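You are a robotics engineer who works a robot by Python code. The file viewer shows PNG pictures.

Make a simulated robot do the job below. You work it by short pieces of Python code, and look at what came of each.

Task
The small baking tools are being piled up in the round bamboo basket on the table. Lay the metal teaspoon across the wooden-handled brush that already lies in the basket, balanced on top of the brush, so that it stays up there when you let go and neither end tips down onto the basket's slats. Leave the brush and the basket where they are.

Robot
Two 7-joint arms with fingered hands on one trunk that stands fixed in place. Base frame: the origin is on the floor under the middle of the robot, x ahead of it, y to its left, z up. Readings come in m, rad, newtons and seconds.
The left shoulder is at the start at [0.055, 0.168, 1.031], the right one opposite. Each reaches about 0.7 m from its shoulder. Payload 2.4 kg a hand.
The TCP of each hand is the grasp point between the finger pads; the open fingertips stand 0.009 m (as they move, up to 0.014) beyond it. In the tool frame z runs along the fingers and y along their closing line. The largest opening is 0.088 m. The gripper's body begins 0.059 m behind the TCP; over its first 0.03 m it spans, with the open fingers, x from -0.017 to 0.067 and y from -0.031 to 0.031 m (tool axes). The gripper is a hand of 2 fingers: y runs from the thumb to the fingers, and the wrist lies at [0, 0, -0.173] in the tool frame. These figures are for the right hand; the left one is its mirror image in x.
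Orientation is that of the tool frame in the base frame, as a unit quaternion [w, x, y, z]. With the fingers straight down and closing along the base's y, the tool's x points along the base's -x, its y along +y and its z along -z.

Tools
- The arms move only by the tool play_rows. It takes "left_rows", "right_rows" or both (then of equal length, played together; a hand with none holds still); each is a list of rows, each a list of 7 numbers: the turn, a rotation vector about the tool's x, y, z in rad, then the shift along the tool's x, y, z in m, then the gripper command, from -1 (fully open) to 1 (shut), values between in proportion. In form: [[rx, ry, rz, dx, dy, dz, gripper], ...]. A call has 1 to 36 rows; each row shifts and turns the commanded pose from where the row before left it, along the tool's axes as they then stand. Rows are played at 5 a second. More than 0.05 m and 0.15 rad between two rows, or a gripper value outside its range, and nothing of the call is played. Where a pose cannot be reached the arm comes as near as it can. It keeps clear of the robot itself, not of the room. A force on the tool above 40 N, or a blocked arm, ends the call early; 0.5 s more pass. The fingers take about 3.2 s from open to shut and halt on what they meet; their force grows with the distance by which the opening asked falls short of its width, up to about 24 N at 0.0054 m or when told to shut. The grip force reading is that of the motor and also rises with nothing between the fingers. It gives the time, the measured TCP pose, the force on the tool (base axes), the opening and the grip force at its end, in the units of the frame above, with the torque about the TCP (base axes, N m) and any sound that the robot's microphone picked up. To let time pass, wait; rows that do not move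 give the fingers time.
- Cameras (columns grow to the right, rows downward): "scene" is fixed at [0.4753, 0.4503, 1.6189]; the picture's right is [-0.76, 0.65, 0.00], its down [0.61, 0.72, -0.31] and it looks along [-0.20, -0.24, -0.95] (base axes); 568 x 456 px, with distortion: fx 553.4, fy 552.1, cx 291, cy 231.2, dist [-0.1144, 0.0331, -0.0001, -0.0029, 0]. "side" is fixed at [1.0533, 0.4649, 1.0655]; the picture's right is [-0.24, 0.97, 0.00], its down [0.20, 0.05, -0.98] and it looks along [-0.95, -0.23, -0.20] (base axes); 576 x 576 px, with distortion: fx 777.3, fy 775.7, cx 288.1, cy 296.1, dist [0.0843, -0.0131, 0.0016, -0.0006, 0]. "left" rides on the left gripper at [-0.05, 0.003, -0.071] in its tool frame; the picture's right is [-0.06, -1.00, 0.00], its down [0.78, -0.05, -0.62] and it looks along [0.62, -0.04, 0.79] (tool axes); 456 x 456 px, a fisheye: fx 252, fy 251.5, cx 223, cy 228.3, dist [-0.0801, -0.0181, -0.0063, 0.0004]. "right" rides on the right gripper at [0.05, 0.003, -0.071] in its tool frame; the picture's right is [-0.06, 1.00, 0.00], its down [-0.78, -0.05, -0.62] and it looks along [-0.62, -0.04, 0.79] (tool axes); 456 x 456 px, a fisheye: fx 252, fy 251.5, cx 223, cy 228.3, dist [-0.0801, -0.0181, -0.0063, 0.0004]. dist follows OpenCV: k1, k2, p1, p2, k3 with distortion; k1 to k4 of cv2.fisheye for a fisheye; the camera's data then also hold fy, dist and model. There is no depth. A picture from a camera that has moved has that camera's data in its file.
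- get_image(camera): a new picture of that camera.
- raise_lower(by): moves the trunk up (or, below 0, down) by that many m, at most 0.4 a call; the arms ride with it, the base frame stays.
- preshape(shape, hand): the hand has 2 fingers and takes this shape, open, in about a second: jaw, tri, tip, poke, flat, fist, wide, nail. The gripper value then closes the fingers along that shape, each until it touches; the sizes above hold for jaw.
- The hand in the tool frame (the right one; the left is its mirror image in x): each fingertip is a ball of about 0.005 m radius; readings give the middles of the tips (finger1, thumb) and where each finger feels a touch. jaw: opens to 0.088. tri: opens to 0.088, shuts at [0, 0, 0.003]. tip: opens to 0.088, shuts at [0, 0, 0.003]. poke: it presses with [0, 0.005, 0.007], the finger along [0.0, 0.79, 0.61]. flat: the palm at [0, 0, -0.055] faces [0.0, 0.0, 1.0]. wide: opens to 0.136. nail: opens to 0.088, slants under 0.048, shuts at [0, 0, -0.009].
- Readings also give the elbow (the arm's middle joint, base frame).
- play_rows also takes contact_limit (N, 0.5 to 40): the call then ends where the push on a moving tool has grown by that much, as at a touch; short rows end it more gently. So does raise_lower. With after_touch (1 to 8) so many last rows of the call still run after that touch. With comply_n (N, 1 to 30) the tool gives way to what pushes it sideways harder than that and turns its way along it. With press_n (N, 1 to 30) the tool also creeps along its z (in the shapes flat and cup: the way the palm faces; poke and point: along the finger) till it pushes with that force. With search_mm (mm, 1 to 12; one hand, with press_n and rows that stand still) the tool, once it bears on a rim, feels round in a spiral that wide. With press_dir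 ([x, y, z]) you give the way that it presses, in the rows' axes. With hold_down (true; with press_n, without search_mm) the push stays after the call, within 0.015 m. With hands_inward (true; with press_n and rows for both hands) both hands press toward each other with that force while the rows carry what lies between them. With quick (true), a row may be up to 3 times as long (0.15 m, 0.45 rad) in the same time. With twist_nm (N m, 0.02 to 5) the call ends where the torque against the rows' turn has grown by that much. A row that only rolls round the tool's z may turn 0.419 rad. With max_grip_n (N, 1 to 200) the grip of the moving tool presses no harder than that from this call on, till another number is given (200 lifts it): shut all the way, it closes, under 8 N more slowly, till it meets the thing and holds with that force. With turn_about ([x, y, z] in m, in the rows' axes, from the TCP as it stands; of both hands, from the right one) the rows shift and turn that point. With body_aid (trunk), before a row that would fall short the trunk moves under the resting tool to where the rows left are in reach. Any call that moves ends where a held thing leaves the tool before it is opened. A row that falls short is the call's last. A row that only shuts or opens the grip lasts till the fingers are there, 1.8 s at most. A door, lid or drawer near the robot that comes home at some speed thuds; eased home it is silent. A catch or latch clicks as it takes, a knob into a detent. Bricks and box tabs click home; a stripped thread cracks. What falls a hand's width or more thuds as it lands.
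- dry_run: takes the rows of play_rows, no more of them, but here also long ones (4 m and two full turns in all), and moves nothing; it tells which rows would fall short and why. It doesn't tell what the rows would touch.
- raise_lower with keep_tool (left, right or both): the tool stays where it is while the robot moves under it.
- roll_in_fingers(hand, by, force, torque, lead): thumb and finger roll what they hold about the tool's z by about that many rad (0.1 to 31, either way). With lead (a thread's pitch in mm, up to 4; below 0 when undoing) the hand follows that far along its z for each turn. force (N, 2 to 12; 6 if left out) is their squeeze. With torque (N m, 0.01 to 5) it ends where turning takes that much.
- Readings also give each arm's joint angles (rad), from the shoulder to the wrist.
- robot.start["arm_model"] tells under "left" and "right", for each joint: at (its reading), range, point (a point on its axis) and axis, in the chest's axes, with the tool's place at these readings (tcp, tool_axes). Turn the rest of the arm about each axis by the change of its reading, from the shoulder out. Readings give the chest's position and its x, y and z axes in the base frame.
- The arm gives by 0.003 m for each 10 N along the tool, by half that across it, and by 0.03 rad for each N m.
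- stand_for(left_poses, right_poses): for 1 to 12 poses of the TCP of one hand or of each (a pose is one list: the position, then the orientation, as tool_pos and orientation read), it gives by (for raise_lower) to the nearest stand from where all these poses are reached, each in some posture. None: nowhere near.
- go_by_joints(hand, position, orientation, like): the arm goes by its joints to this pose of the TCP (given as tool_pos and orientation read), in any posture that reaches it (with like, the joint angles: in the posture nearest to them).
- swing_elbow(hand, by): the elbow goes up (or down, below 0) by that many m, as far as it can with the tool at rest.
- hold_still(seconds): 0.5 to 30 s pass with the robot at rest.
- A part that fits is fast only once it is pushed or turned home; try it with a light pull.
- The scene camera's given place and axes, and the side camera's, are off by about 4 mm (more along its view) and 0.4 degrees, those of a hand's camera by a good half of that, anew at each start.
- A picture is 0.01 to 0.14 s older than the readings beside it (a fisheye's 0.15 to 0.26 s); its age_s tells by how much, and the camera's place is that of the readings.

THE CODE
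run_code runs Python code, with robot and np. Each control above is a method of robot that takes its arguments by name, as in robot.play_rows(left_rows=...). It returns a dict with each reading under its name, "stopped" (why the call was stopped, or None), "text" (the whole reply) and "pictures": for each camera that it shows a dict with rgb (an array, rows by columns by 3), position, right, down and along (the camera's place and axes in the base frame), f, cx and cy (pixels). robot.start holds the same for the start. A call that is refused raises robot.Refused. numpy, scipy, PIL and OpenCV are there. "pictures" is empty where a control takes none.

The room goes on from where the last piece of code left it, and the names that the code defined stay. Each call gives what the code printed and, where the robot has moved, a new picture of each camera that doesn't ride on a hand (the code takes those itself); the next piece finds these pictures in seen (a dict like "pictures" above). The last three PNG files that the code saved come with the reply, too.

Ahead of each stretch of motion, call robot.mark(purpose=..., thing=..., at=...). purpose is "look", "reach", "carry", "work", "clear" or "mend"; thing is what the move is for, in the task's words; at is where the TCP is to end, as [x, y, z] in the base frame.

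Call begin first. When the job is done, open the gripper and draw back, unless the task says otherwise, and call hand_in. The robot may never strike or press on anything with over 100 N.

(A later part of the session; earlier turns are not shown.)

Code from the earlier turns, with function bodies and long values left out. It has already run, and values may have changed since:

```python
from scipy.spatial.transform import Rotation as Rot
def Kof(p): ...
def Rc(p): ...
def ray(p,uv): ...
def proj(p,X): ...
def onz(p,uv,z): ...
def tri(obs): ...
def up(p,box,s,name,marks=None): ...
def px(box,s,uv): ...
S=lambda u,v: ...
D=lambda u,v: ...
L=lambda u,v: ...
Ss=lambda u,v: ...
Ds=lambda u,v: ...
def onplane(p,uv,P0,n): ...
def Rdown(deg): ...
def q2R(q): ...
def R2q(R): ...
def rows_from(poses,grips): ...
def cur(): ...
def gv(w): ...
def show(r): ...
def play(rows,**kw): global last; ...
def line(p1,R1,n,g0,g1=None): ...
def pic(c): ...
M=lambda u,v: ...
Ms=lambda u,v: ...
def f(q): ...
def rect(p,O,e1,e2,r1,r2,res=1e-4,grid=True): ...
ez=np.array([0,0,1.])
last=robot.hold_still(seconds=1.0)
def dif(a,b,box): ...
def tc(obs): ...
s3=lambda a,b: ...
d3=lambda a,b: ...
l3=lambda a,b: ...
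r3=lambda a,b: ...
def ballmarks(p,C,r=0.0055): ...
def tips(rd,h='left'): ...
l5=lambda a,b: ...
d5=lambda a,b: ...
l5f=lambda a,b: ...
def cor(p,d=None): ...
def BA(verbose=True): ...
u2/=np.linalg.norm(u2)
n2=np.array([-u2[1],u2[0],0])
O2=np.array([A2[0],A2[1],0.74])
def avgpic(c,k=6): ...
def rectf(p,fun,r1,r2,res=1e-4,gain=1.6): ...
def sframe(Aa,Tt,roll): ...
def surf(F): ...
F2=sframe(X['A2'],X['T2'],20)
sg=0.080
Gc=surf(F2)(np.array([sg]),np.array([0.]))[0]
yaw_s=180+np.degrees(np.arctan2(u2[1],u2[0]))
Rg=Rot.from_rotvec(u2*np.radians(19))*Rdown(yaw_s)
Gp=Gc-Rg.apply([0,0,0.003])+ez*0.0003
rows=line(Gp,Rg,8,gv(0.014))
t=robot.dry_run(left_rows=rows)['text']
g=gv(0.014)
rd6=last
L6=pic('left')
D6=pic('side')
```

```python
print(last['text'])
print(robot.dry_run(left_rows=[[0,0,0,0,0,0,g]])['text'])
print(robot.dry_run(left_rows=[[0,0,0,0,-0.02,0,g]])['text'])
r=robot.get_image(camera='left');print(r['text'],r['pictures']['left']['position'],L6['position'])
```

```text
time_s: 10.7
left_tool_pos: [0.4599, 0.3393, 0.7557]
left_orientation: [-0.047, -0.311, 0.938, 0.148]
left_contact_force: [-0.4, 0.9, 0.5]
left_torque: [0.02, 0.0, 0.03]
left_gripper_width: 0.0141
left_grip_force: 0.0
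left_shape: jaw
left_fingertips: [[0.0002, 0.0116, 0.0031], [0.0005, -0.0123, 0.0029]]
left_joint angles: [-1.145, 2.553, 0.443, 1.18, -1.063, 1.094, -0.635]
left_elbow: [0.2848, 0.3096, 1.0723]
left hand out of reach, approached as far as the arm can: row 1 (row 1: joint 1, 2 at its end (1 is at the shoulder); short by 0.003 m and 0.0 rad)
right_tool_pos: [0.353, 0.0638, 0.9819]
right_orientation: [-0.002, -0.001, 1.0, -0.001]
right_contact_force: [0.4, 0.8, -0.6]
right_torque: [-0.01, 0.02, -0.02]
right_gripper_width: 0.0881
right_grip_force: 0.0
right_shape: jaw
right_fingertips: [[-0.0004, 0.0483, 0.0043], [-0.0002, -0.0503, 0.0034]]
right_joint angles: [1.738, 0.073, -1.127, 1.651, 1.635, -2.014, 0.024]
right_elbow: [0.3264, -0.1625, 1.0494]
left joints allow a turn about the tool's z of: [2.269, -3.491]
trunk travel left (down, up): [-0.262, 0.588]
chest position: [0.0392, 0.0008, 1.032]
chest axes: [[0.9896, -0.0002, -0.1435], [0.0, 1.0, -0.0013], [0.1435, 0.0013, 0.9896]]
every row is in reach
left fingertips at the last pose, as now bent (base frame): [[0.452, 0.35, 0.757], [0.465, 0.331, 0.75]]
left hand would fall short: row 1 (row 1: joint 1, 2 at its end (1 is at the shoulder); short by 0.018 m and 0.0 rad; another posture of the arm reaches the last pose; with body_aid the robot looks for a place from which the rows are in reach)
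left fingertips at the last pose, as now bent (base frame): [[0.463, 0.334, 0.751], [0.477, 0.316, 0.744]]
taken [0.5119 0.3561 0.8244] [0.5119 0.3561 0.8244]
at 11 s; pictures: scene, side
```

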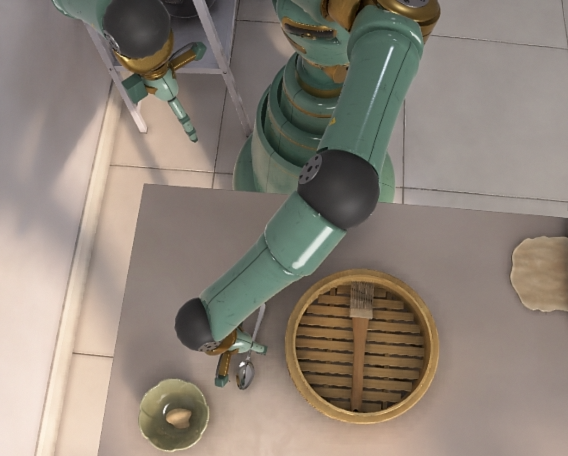

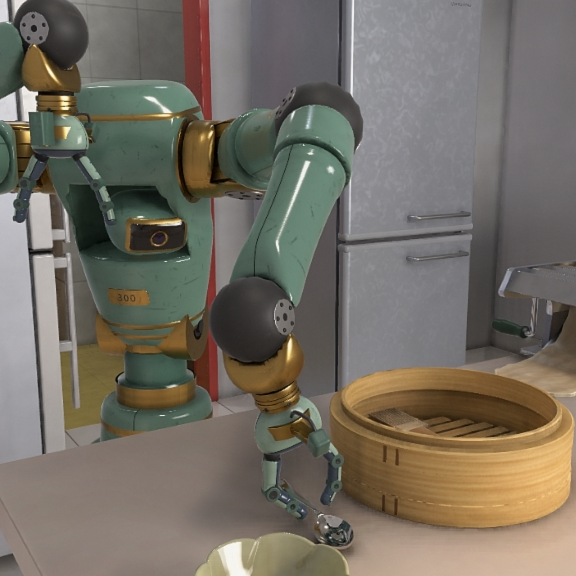

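```python
def show(r):
    print('\n'.join(l for l in r['text'].split('\n') if not l.startswith(('right_','chest','trunk','left_shape','left_elbow'))))
rows=[[0.025,0,0,-0.0005,-0.0018,0.0001,g],[0,0,0,0,0,0,g]]
t=robot.dry_run(left_rows=rows)['text'];print(t)
if 'every row is in reach' in t:
    play(rows)
    rd6=last
    L6=pic('left');D6=pic('side');R6=pic('right')
    up(L6,(130,20,330,320),5,'a.png',proj(cor(L6),np.vstack([tips(rd6),Gc])));up(D6,(265,470,360,555),14,'b.png',proj(cor(D6),np.vstack([tips(rd6),Gc])));
    print(tips(rd6),Rg.inv().apply(tips(rd6)-Gc))
```

```text
every row is in reach
left fingertips at the last pose, as now bent (base frame): [[0.453, 0.349, 0.756], [0.467, 0.33, 0.75]]
time_s: 11.2
left_tool_pos: [0.46, 0.3393, 0.755]
left_orientation: [-0.04, -0.312, 0.94, 0.136]
left_contact_force: [-0.1, -0.1, 1.8]
left_torque: [-0.03, 0.01, -0.05]
left_gripper_width: 0.0141
left_grip_force: 0.1
left_fingertips: [[0.0002, 0.0116, 0.0031], [0.0005, -0.0123, 0.0029]]
left_joint angles: [-1.138, 2.541, 0.449, 1.194, -1.063, 1.073, -0.634]
left joints allow a turn about the tool's z of: [2.269, -3.665]
[[0.4528 0.3489 0.7553]
 [0.4666 0.3305 0.7488]] [[ 0.0013  0.0119  0.0002]
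 [ 0.0012 -0.012  -0.0012]]
at 11 s; pictures: scene, side, a.png, b.png
```

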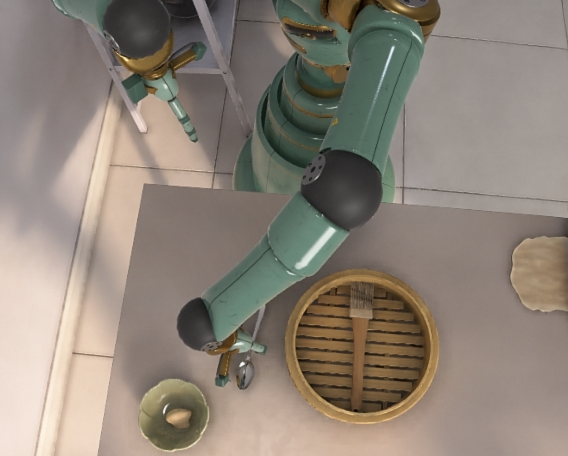

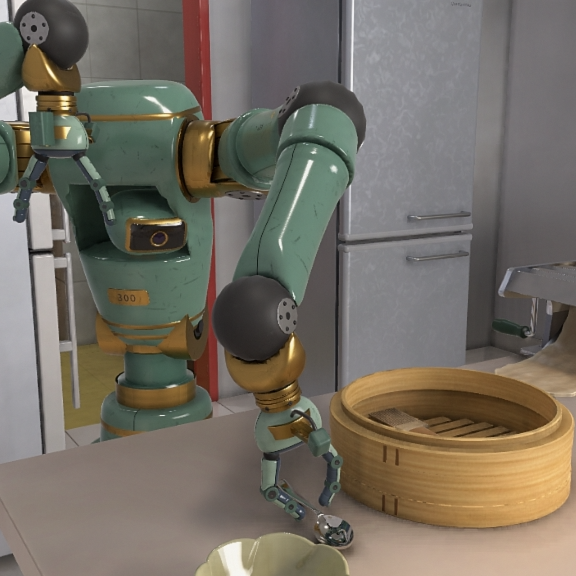

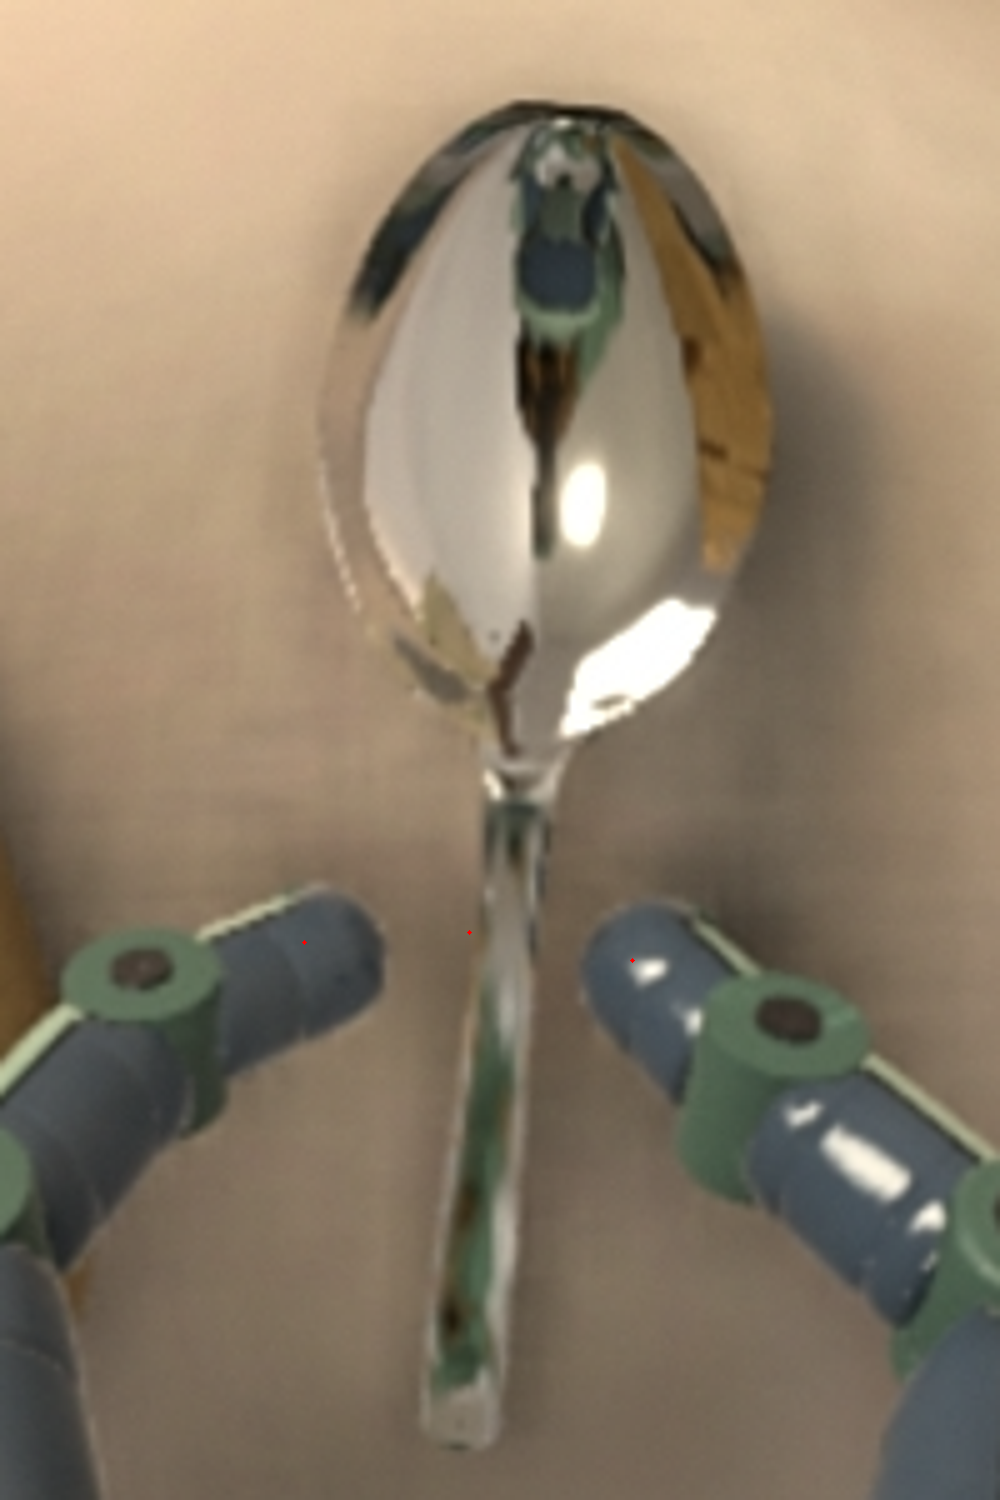

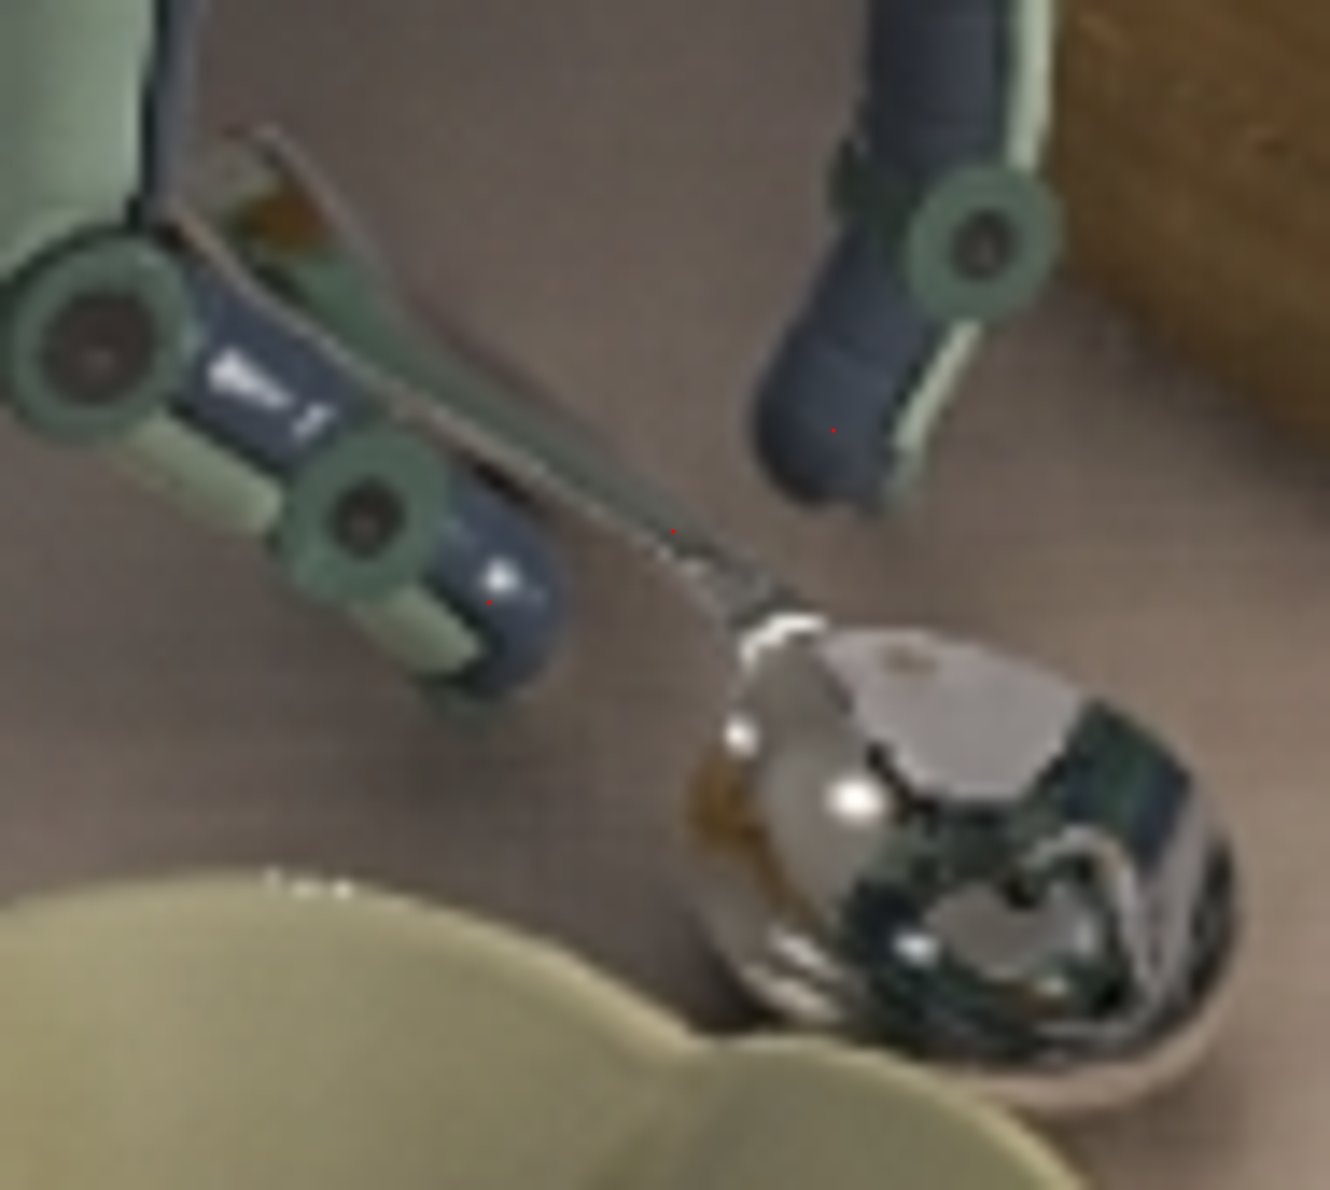

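```python
play([[0,0,0,0,0,0,1]]*3,max_grip_n=6)
rd7=last
L7=pic('left');D7=pic('side');R7=pic('right')
up(L7,(130,20,330,320),5,'a.png');up(D7,(265,470,360,555),14,'b.png');
```

```text
time_s: 12.8
left_tool_pos: [0.4612, 0.3387, 0.7571]
left_orientation: [-0.04, -0.312, 0.94, 0.136]
left_contact_force: [0.0, -1.3, 4.4]
left_mean force: [-0.23, -0.3, 1.85]
left_torque: [0.0, 0.0, 0.04]
left_gripper_width: 0.0012
left_grip_force: 4.9
left_fingertips: [[-0.0002, 0.0058, 0.0032], [-0.0005, -0.0022, 0.0011]]
left_joint angles: [-1.136, 2.541, 0.449, 1.192, -1.061, 1.077, -0.635]
left joints allow a turn about the tool's z of: [2.269, -3.665]
at 13 s; pictures: scene, side, a.png, b.png
```

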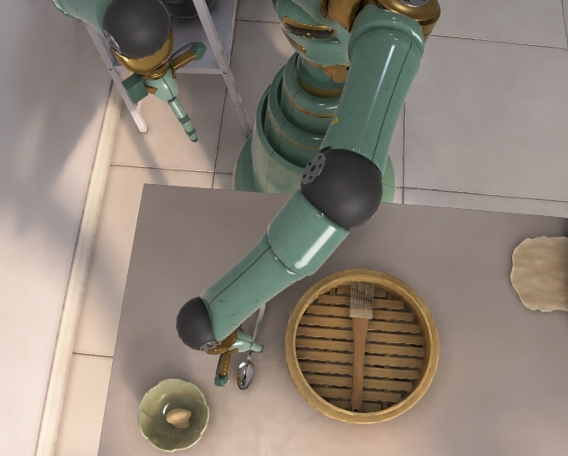

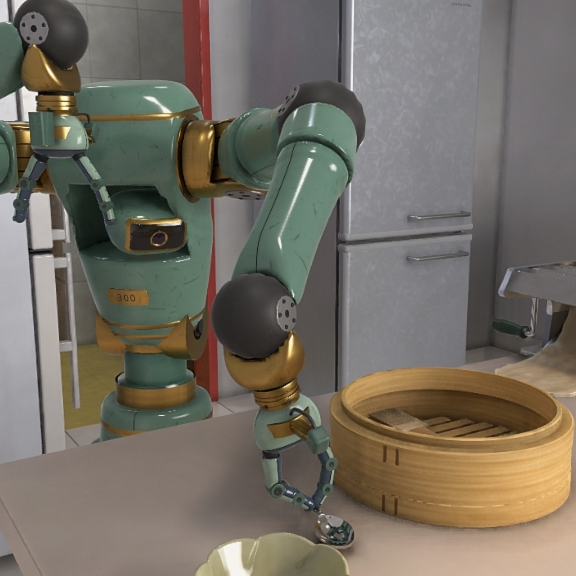

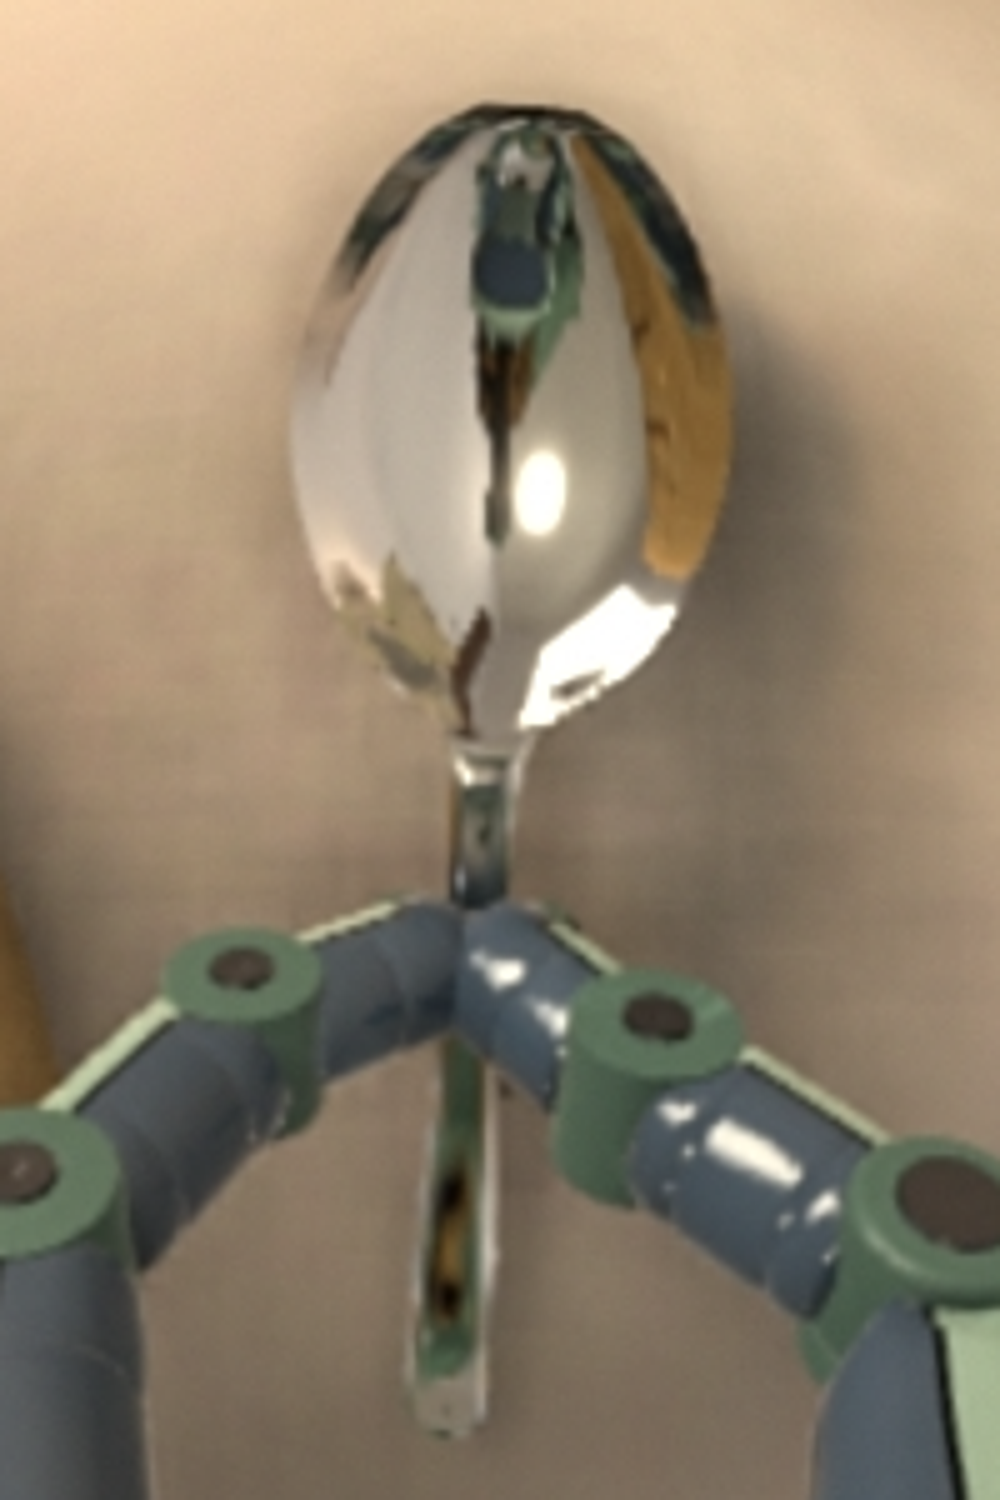

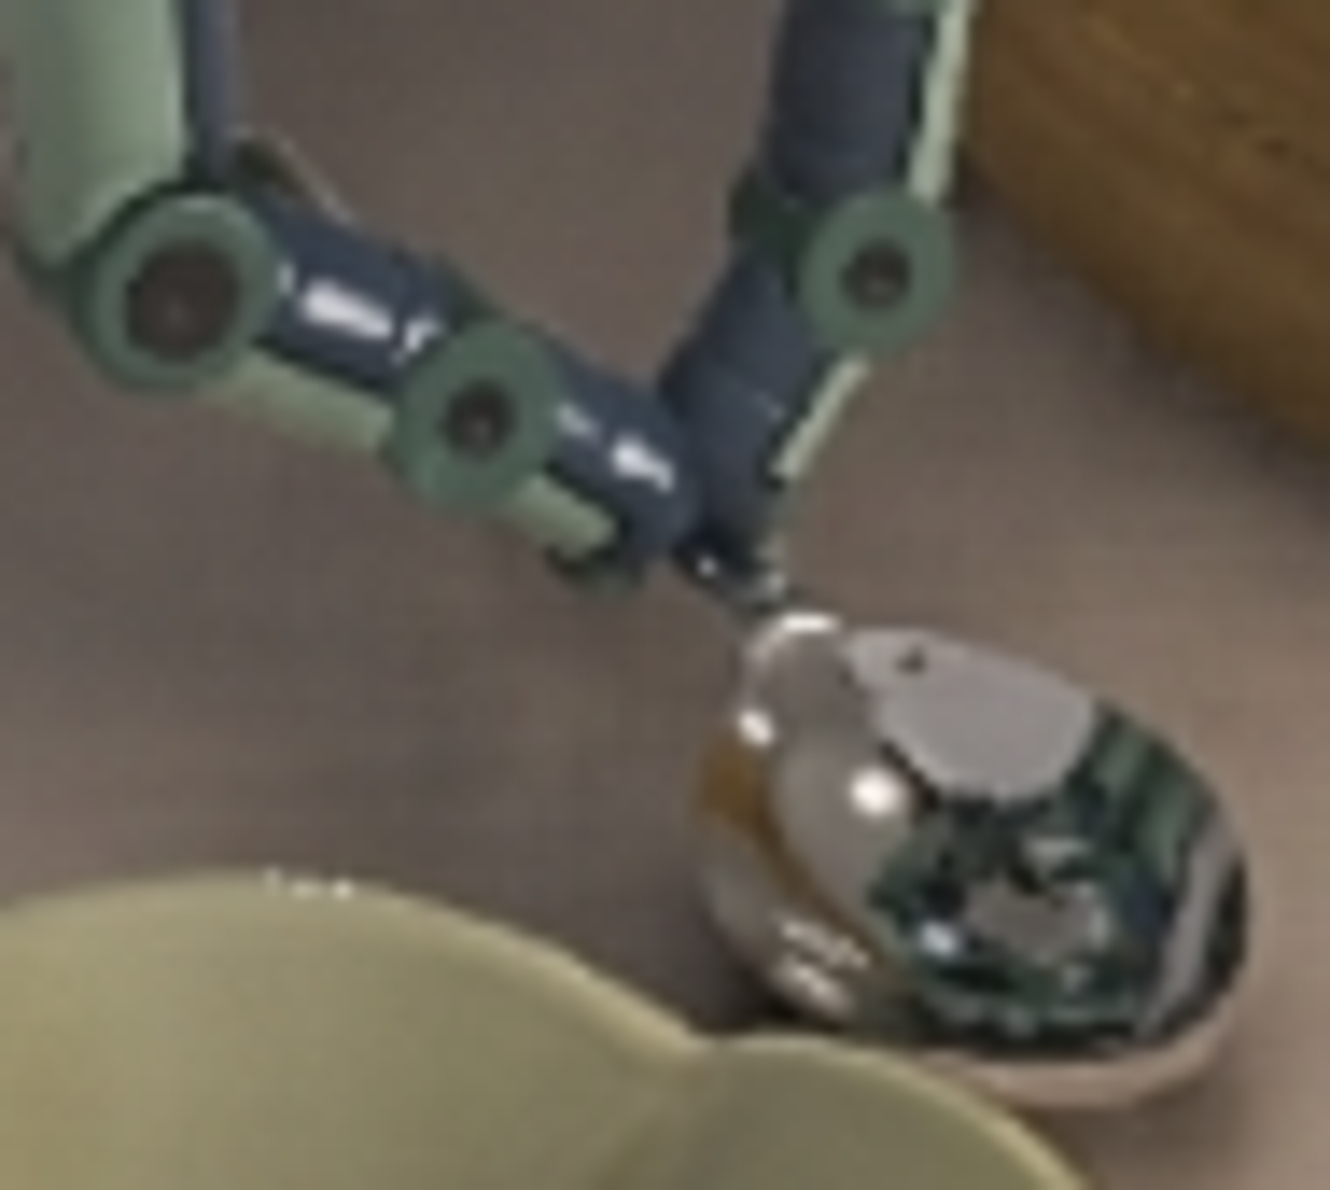

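```python
print(last['text']);print(last.keys())
L7=avgpic('left');D7=avgpic('side');R7=avgpic('right');S7=avgpic('scene')
up(L7,(180,165,280,255),12,'a.png',ballmarks(cor(L7),tips(rd7),.005));up(D7,(285,485,335,530),24,'b.png',ballmarks(cor(D7),tips(rd7),.005));up(R7,(360,130,440,230),12,'c.png');
```

```text
time_s: 12.8
left_tool_pos: [0.4612, 0.3387, 0.7571]
left_orientation: [-0.04, -0.312, 0.94, 0.136]
left_contact_force: [0.0, -1.3, 4.4]
left_mean force: [-0.23, -0.3, 1.85]
left_torque: [0.0, 0.0, 0.04]
left_gripper_width: 0.0012
left_grip_force: 4.9
left_shape: jaw
left_fingertips: [[-0.0002, 0.0058, 0.0032], [-0.0005, -0.0022, 0.0011]]
left_joint angles: [-1.136, 2.541, 0.449, 1.192, -1.061, 1.077, -0.635]
left_elbow: [0.2824, 0.3145, 1.0747]
right_tool_pos: [0.351, 0.0634, 0.9837]
right_orientation: [-0.002, 0.0, 1.0, -0.001]
right_contact_force: [0.3, -0.7, 0.2]
right_mean force: [-0.11, 0.26, -0.11]
right_torque: [0.0, 0.01, -0.04]
right_gripper_width: 0.0881
right_grip_force: 0.1
right_shape: jaw
right_fingertips: [[-0.0004, 0.0483, 0.0043], [-0.0002, -0.0503, 0.0034]]
right_joint angles: [1.738, 0.073, -1.127, 1.648, 1.635, -2.014, 0.024]
right_elbow: [0.3284, -0.1639, 1.0487]
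left joints allow a turn about the tool's z of: [2.269, -3.665]
trunk travel left (down, up): [-0.262, 0.588]
chest position: [0.0388, 0.0004, 1.0321]
chest axes: [[0.9897, -0.0002, -0.1431], [0.0001, 1.0, -0.0009], [0.1431, 0.0009, 0.9897]]
dict_keys(['stopped', 'text', 'time_s', 'left_tool_pos', 'left_orientation', 'left_contact_force', 'left_mean force', 'left_torque', 'left_gripper_width', 'left_grip_force', 'left_shape', 'left_fingertips', 'left_joint angles', 'left_elbow', 'right_tool_pos', 'right_orientation', 'right_contact_force', 'right_mean force', 'right_torque', 'right_gripper_width', 'right_grip_force', 'right_shape', 'right_fingertips', 'right_joint angles', 'right_elbow', "left joints allow a turn about the tool's z of", 'trunk travel left (down, up)', 'chest position', 'chest axes', 'pictures'])
at 13 s; pictures: a.png, b.png, c.png
```

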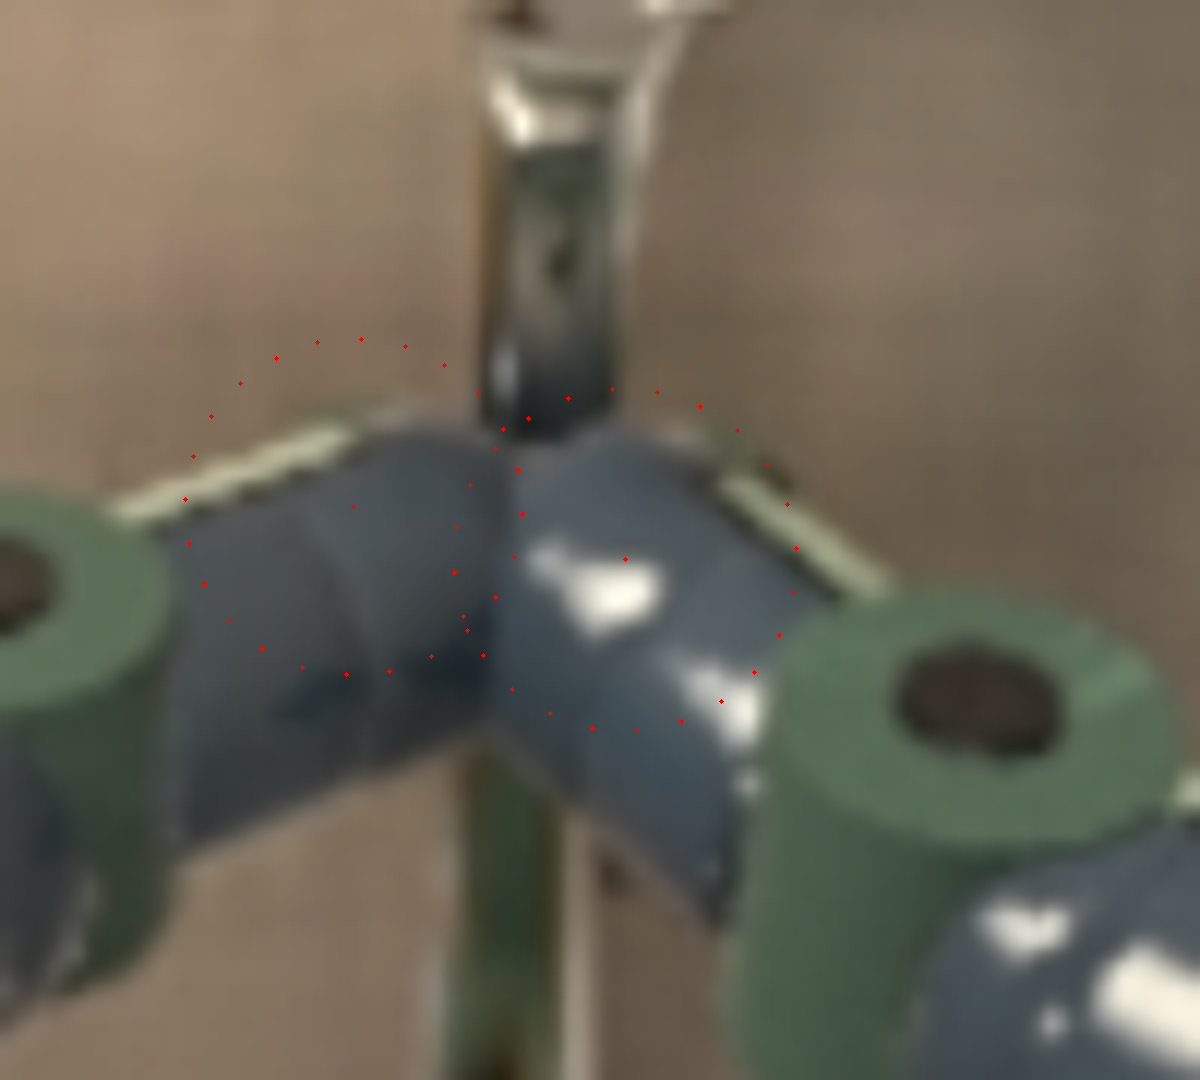

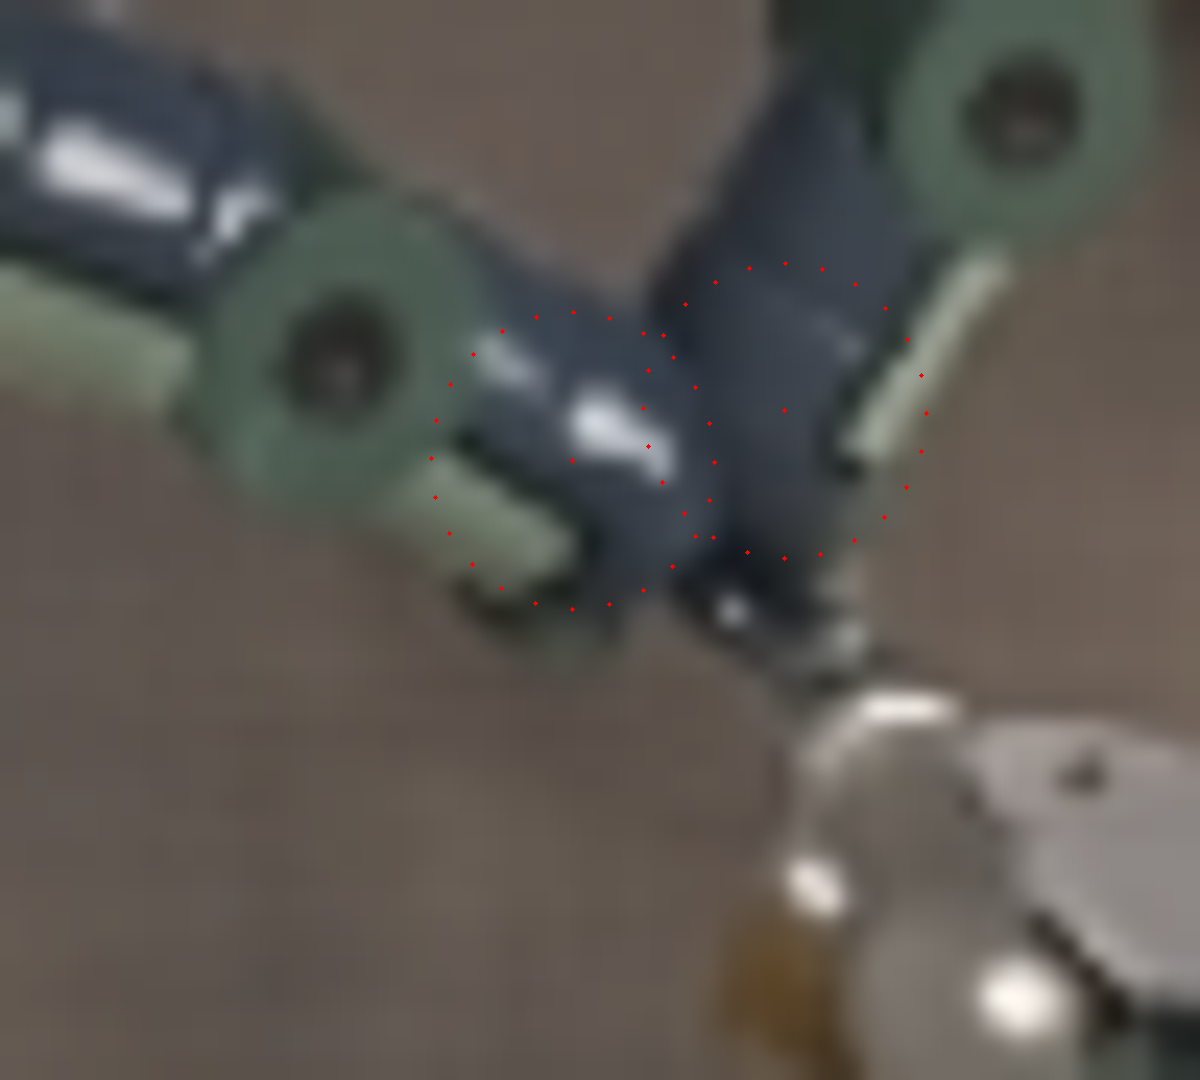

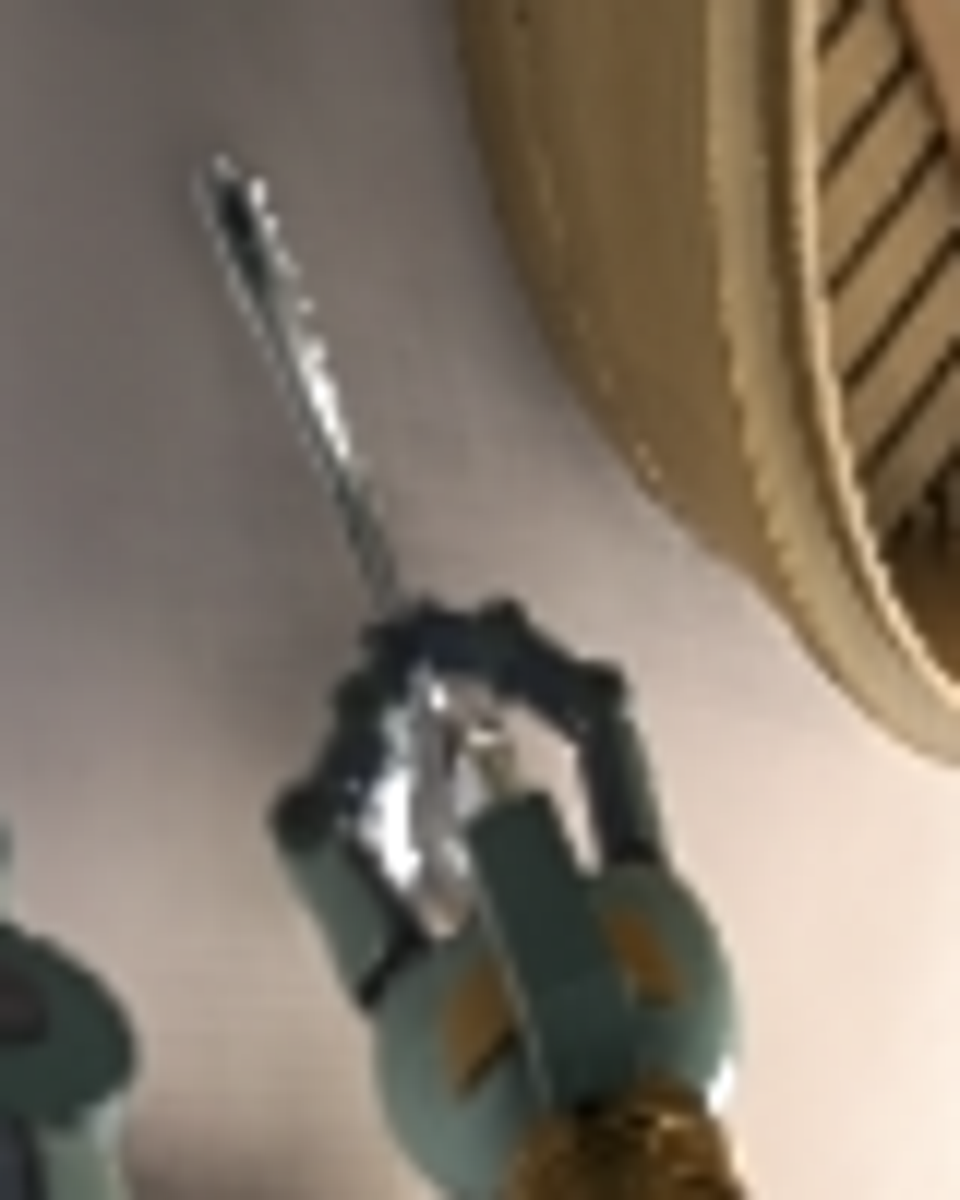

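```python
H=O2+u2*0.048-n2*0.017;H[2]=0.777
Rg=Rot.from_rotvec(u2*np.radians(9))*Rdown(yaw_s)
robot.mark(purpose='mend',thing='metal teaspoon',at=[float(v) for v in H])
g=gv(0.02)
rows=[[0,0,0,0,0,0,gv(0.014)]]+line(H,Rg,5,gv(0.014),gv(0.025))
t=robot.dry_run(left_rows=rows)['text'];print(t)
if 'every row is in reach' in t:
    play(rows)
    L8=pic('left');D8=pic('side')
    up(L8,(0,0,456,456),3,'a.png');up(D8,(235,420,375,555),9,'b.png');
```

```text
every row is in reach
left fingertips at the last pose, as now bent (base frame): [[0.44, 0.314, 0.774], [0.445, 0.308, 0.774]]
time_s: 15.8
left_tool_pos: [0.4429, 0.3106, 0.7769]
left_orientation: [-0.027, -0.313, 0.946, 0.076]
left_contact_force: [0.2, 0.7, 0.0]
left_torque: [-0.03, 0.01, 0.0]
left_gripper_width: 0.0248
left_grip_force: 0.0
left_fingertips: [[0.0005, 0.0166, 0.0028], [-0.0002, -0.0182, 0.0029]]
left_joint angles: [-0.981, 2.457, 0.431, 1.45, -1.089, 0.988, -0.534]
left joints allow a turn about the tool's z of: [2.443, -3.491]
at 16 s; pictures: scene, side, a.png, b.png
```

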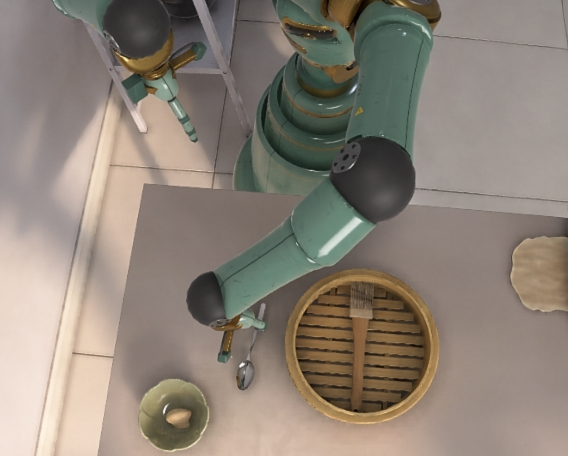

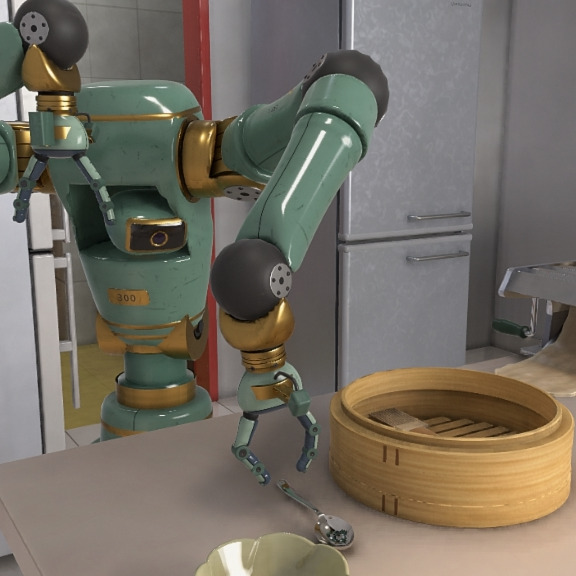

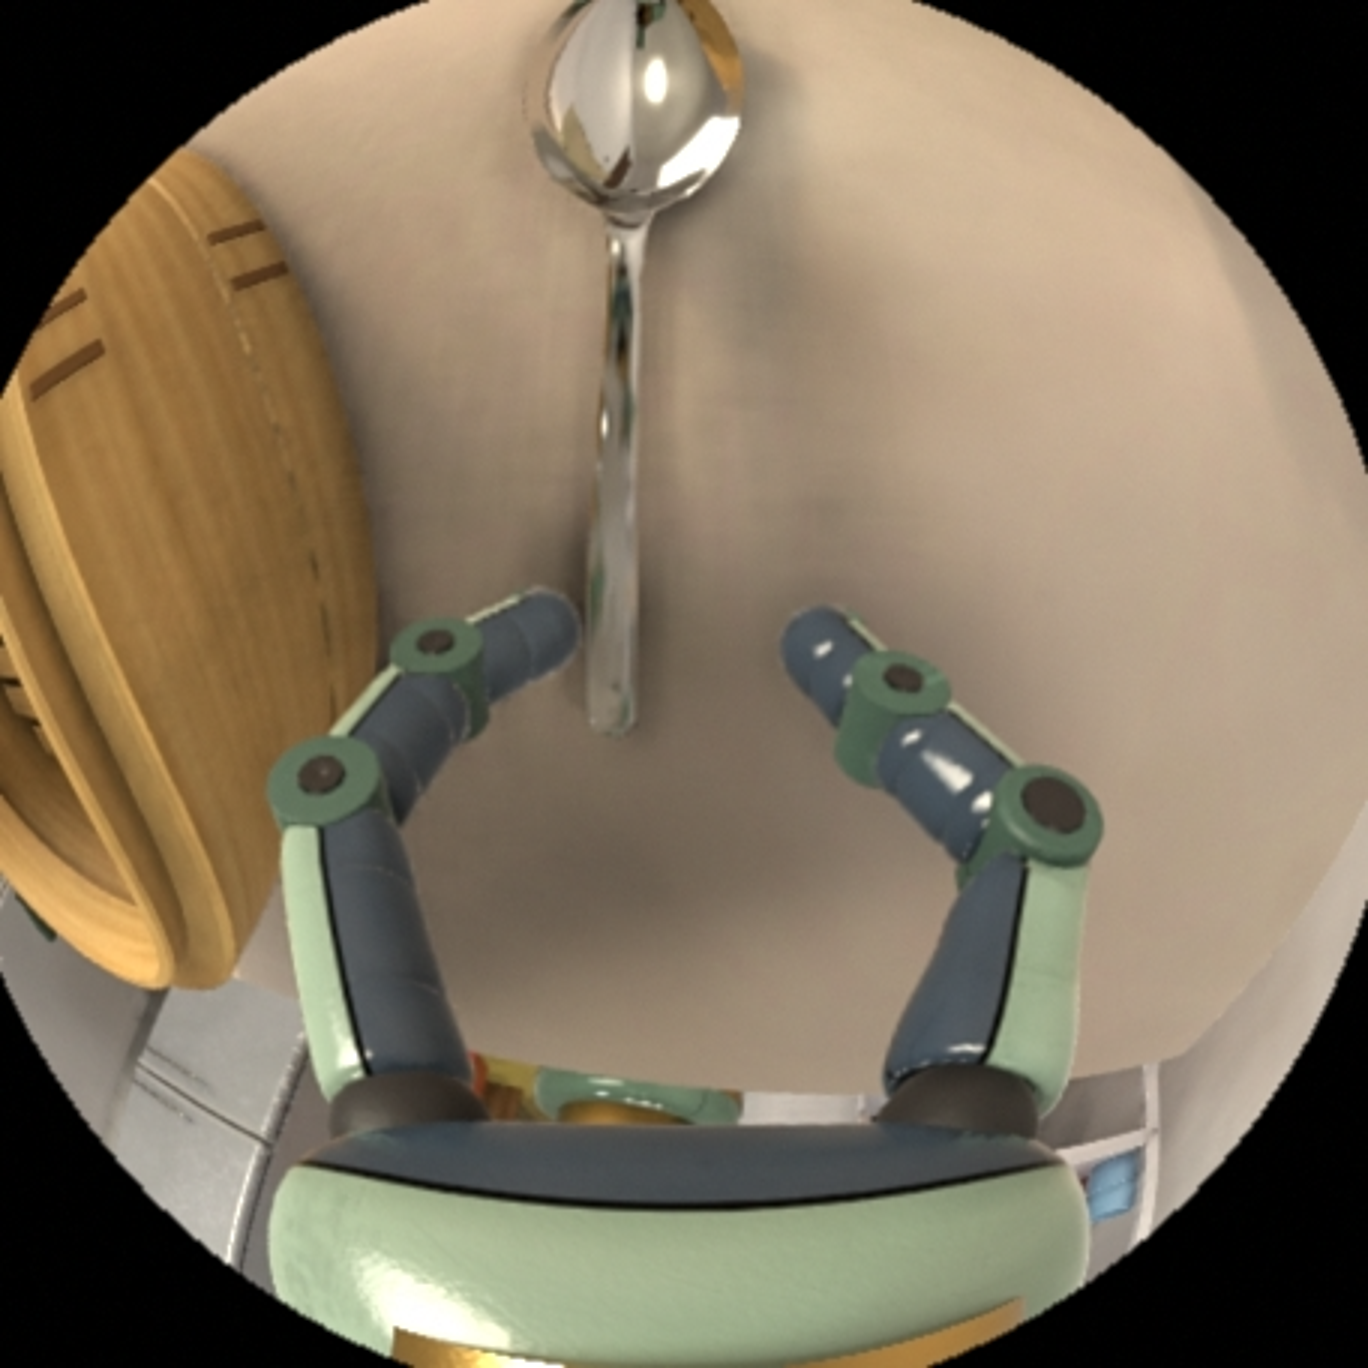

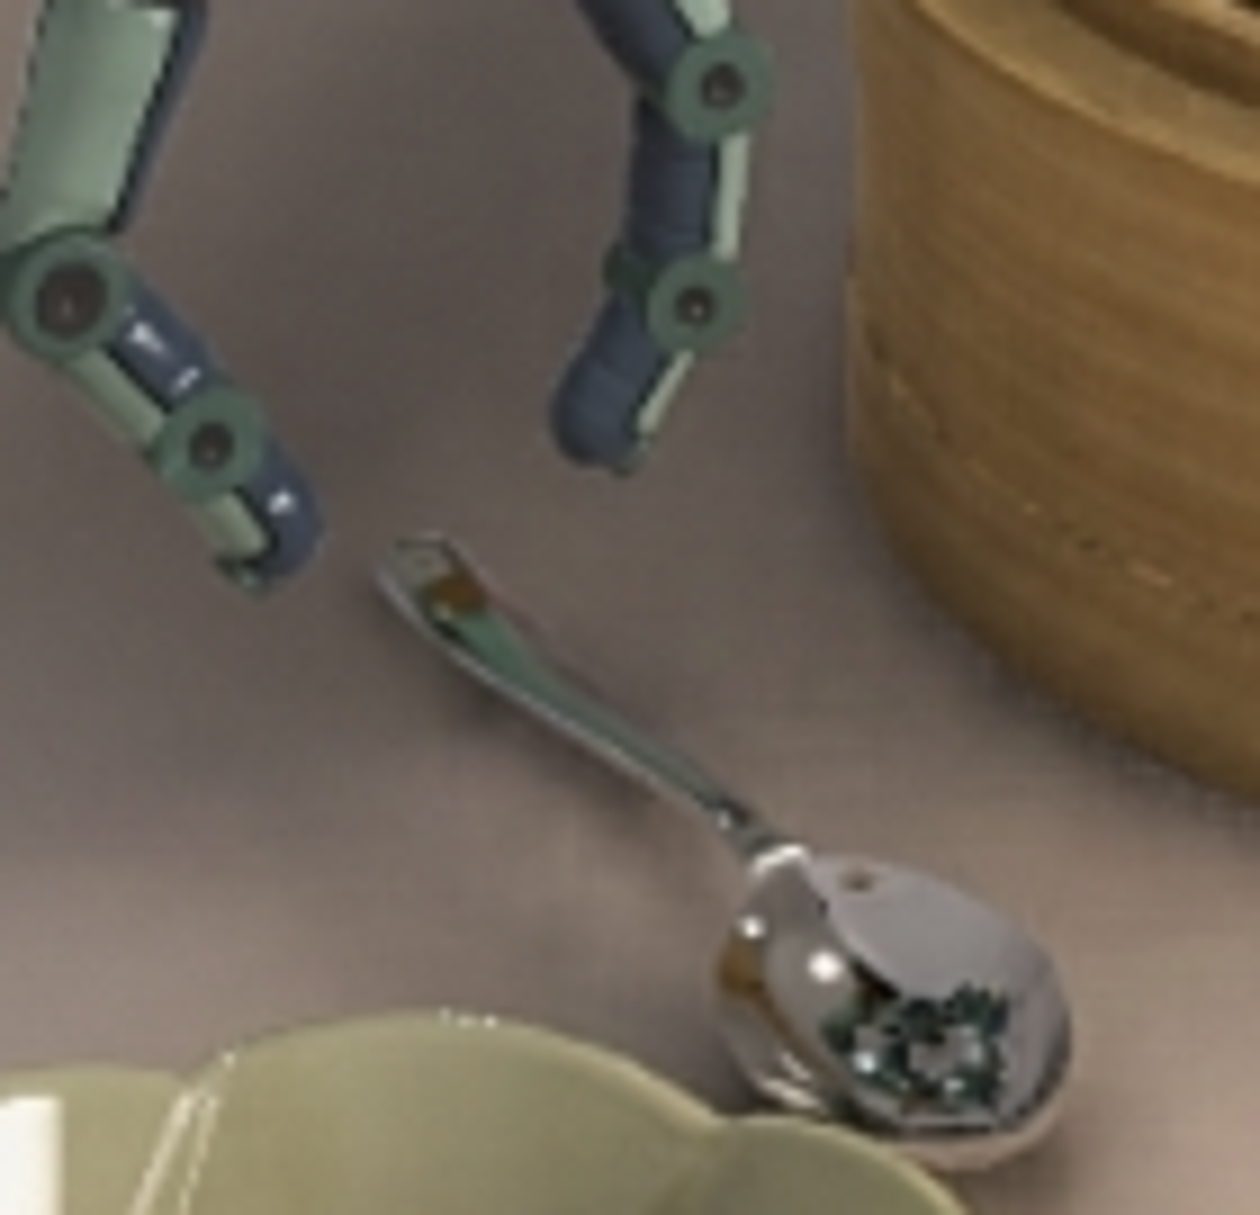

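```python
last=robot.preshape(shape='nail',hand='left');show(last)
H=O2+u2*0.048-n2*0.006;H[2]=0.765
robot.mark(purpose='reach',thing='metal teaspoon',at=[float(v) for v in O2+u2*0.048])
g=gv(0.016)
p0,R0=cur()
ks=[0,0.02,0.06,0.12,0.2,0.3,0.42,0.55,0.68,0.8,0.9,0.97,1,1]
poses=[(p0+(H-p0)*k,R0) for k in ks]
play(rows_from(poses,list(np.linspace(-1,g,13)[1:])+[g]),contact_limit=5)
rd9=last
L9=pic('left');D9=pic('side')
up(L9,(0,0,456,456),3,'a.png',proj(cor(L9),tips(rd9)));up(D9,(235,420,375,555),9,'b.png',proj(cor(D9),tips(rd9)));
```

```text
time_s: 16.6
left_tool_pos: [0.443, 0.3104, 0.7769]
left_orientation: [-0.027, -0.313, 0.946, 0.076]
left_contact_force: [0.4, 0.4, 0.4]
left_torque: [0.0, 0.02, -0.03]
left_gripper_width: 0.0881
left_grip_force: 0.1
left_fingertips: [[-0.0001, 0.0484, 0.0041], [-0.0002, -0.0486, 0.0044]]
left_joint angles: [-0.981, 2.457, 0.431, 1.45, -1.089, 0.988, -0.536]
time_s: 21.1
left_tool_pos: [0.4389, 0.318, 0.7643]
left_orientation: [-0.027, -0.313, 0.946, 0.076]
left_contact_force: [1.3, 0.4, -0.2]
left_torque: [0.05, 0.02, -0.03]
left_gripper_width: 0.0167
left_grip_force: 0.3
left_fingertips: [[-0.0007, 0.0136, -0.0085], [0.0009, -0.0135, -0.009]]
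left_joint angles: [-1.004, 2.442, 0.421, 1.447, -1.101, 0.96, -0.545]
left joints allow a turn about the tool's z of: [2.443, -3.665]
at 21 s; pictures: scene, side, a.png, b.png
```

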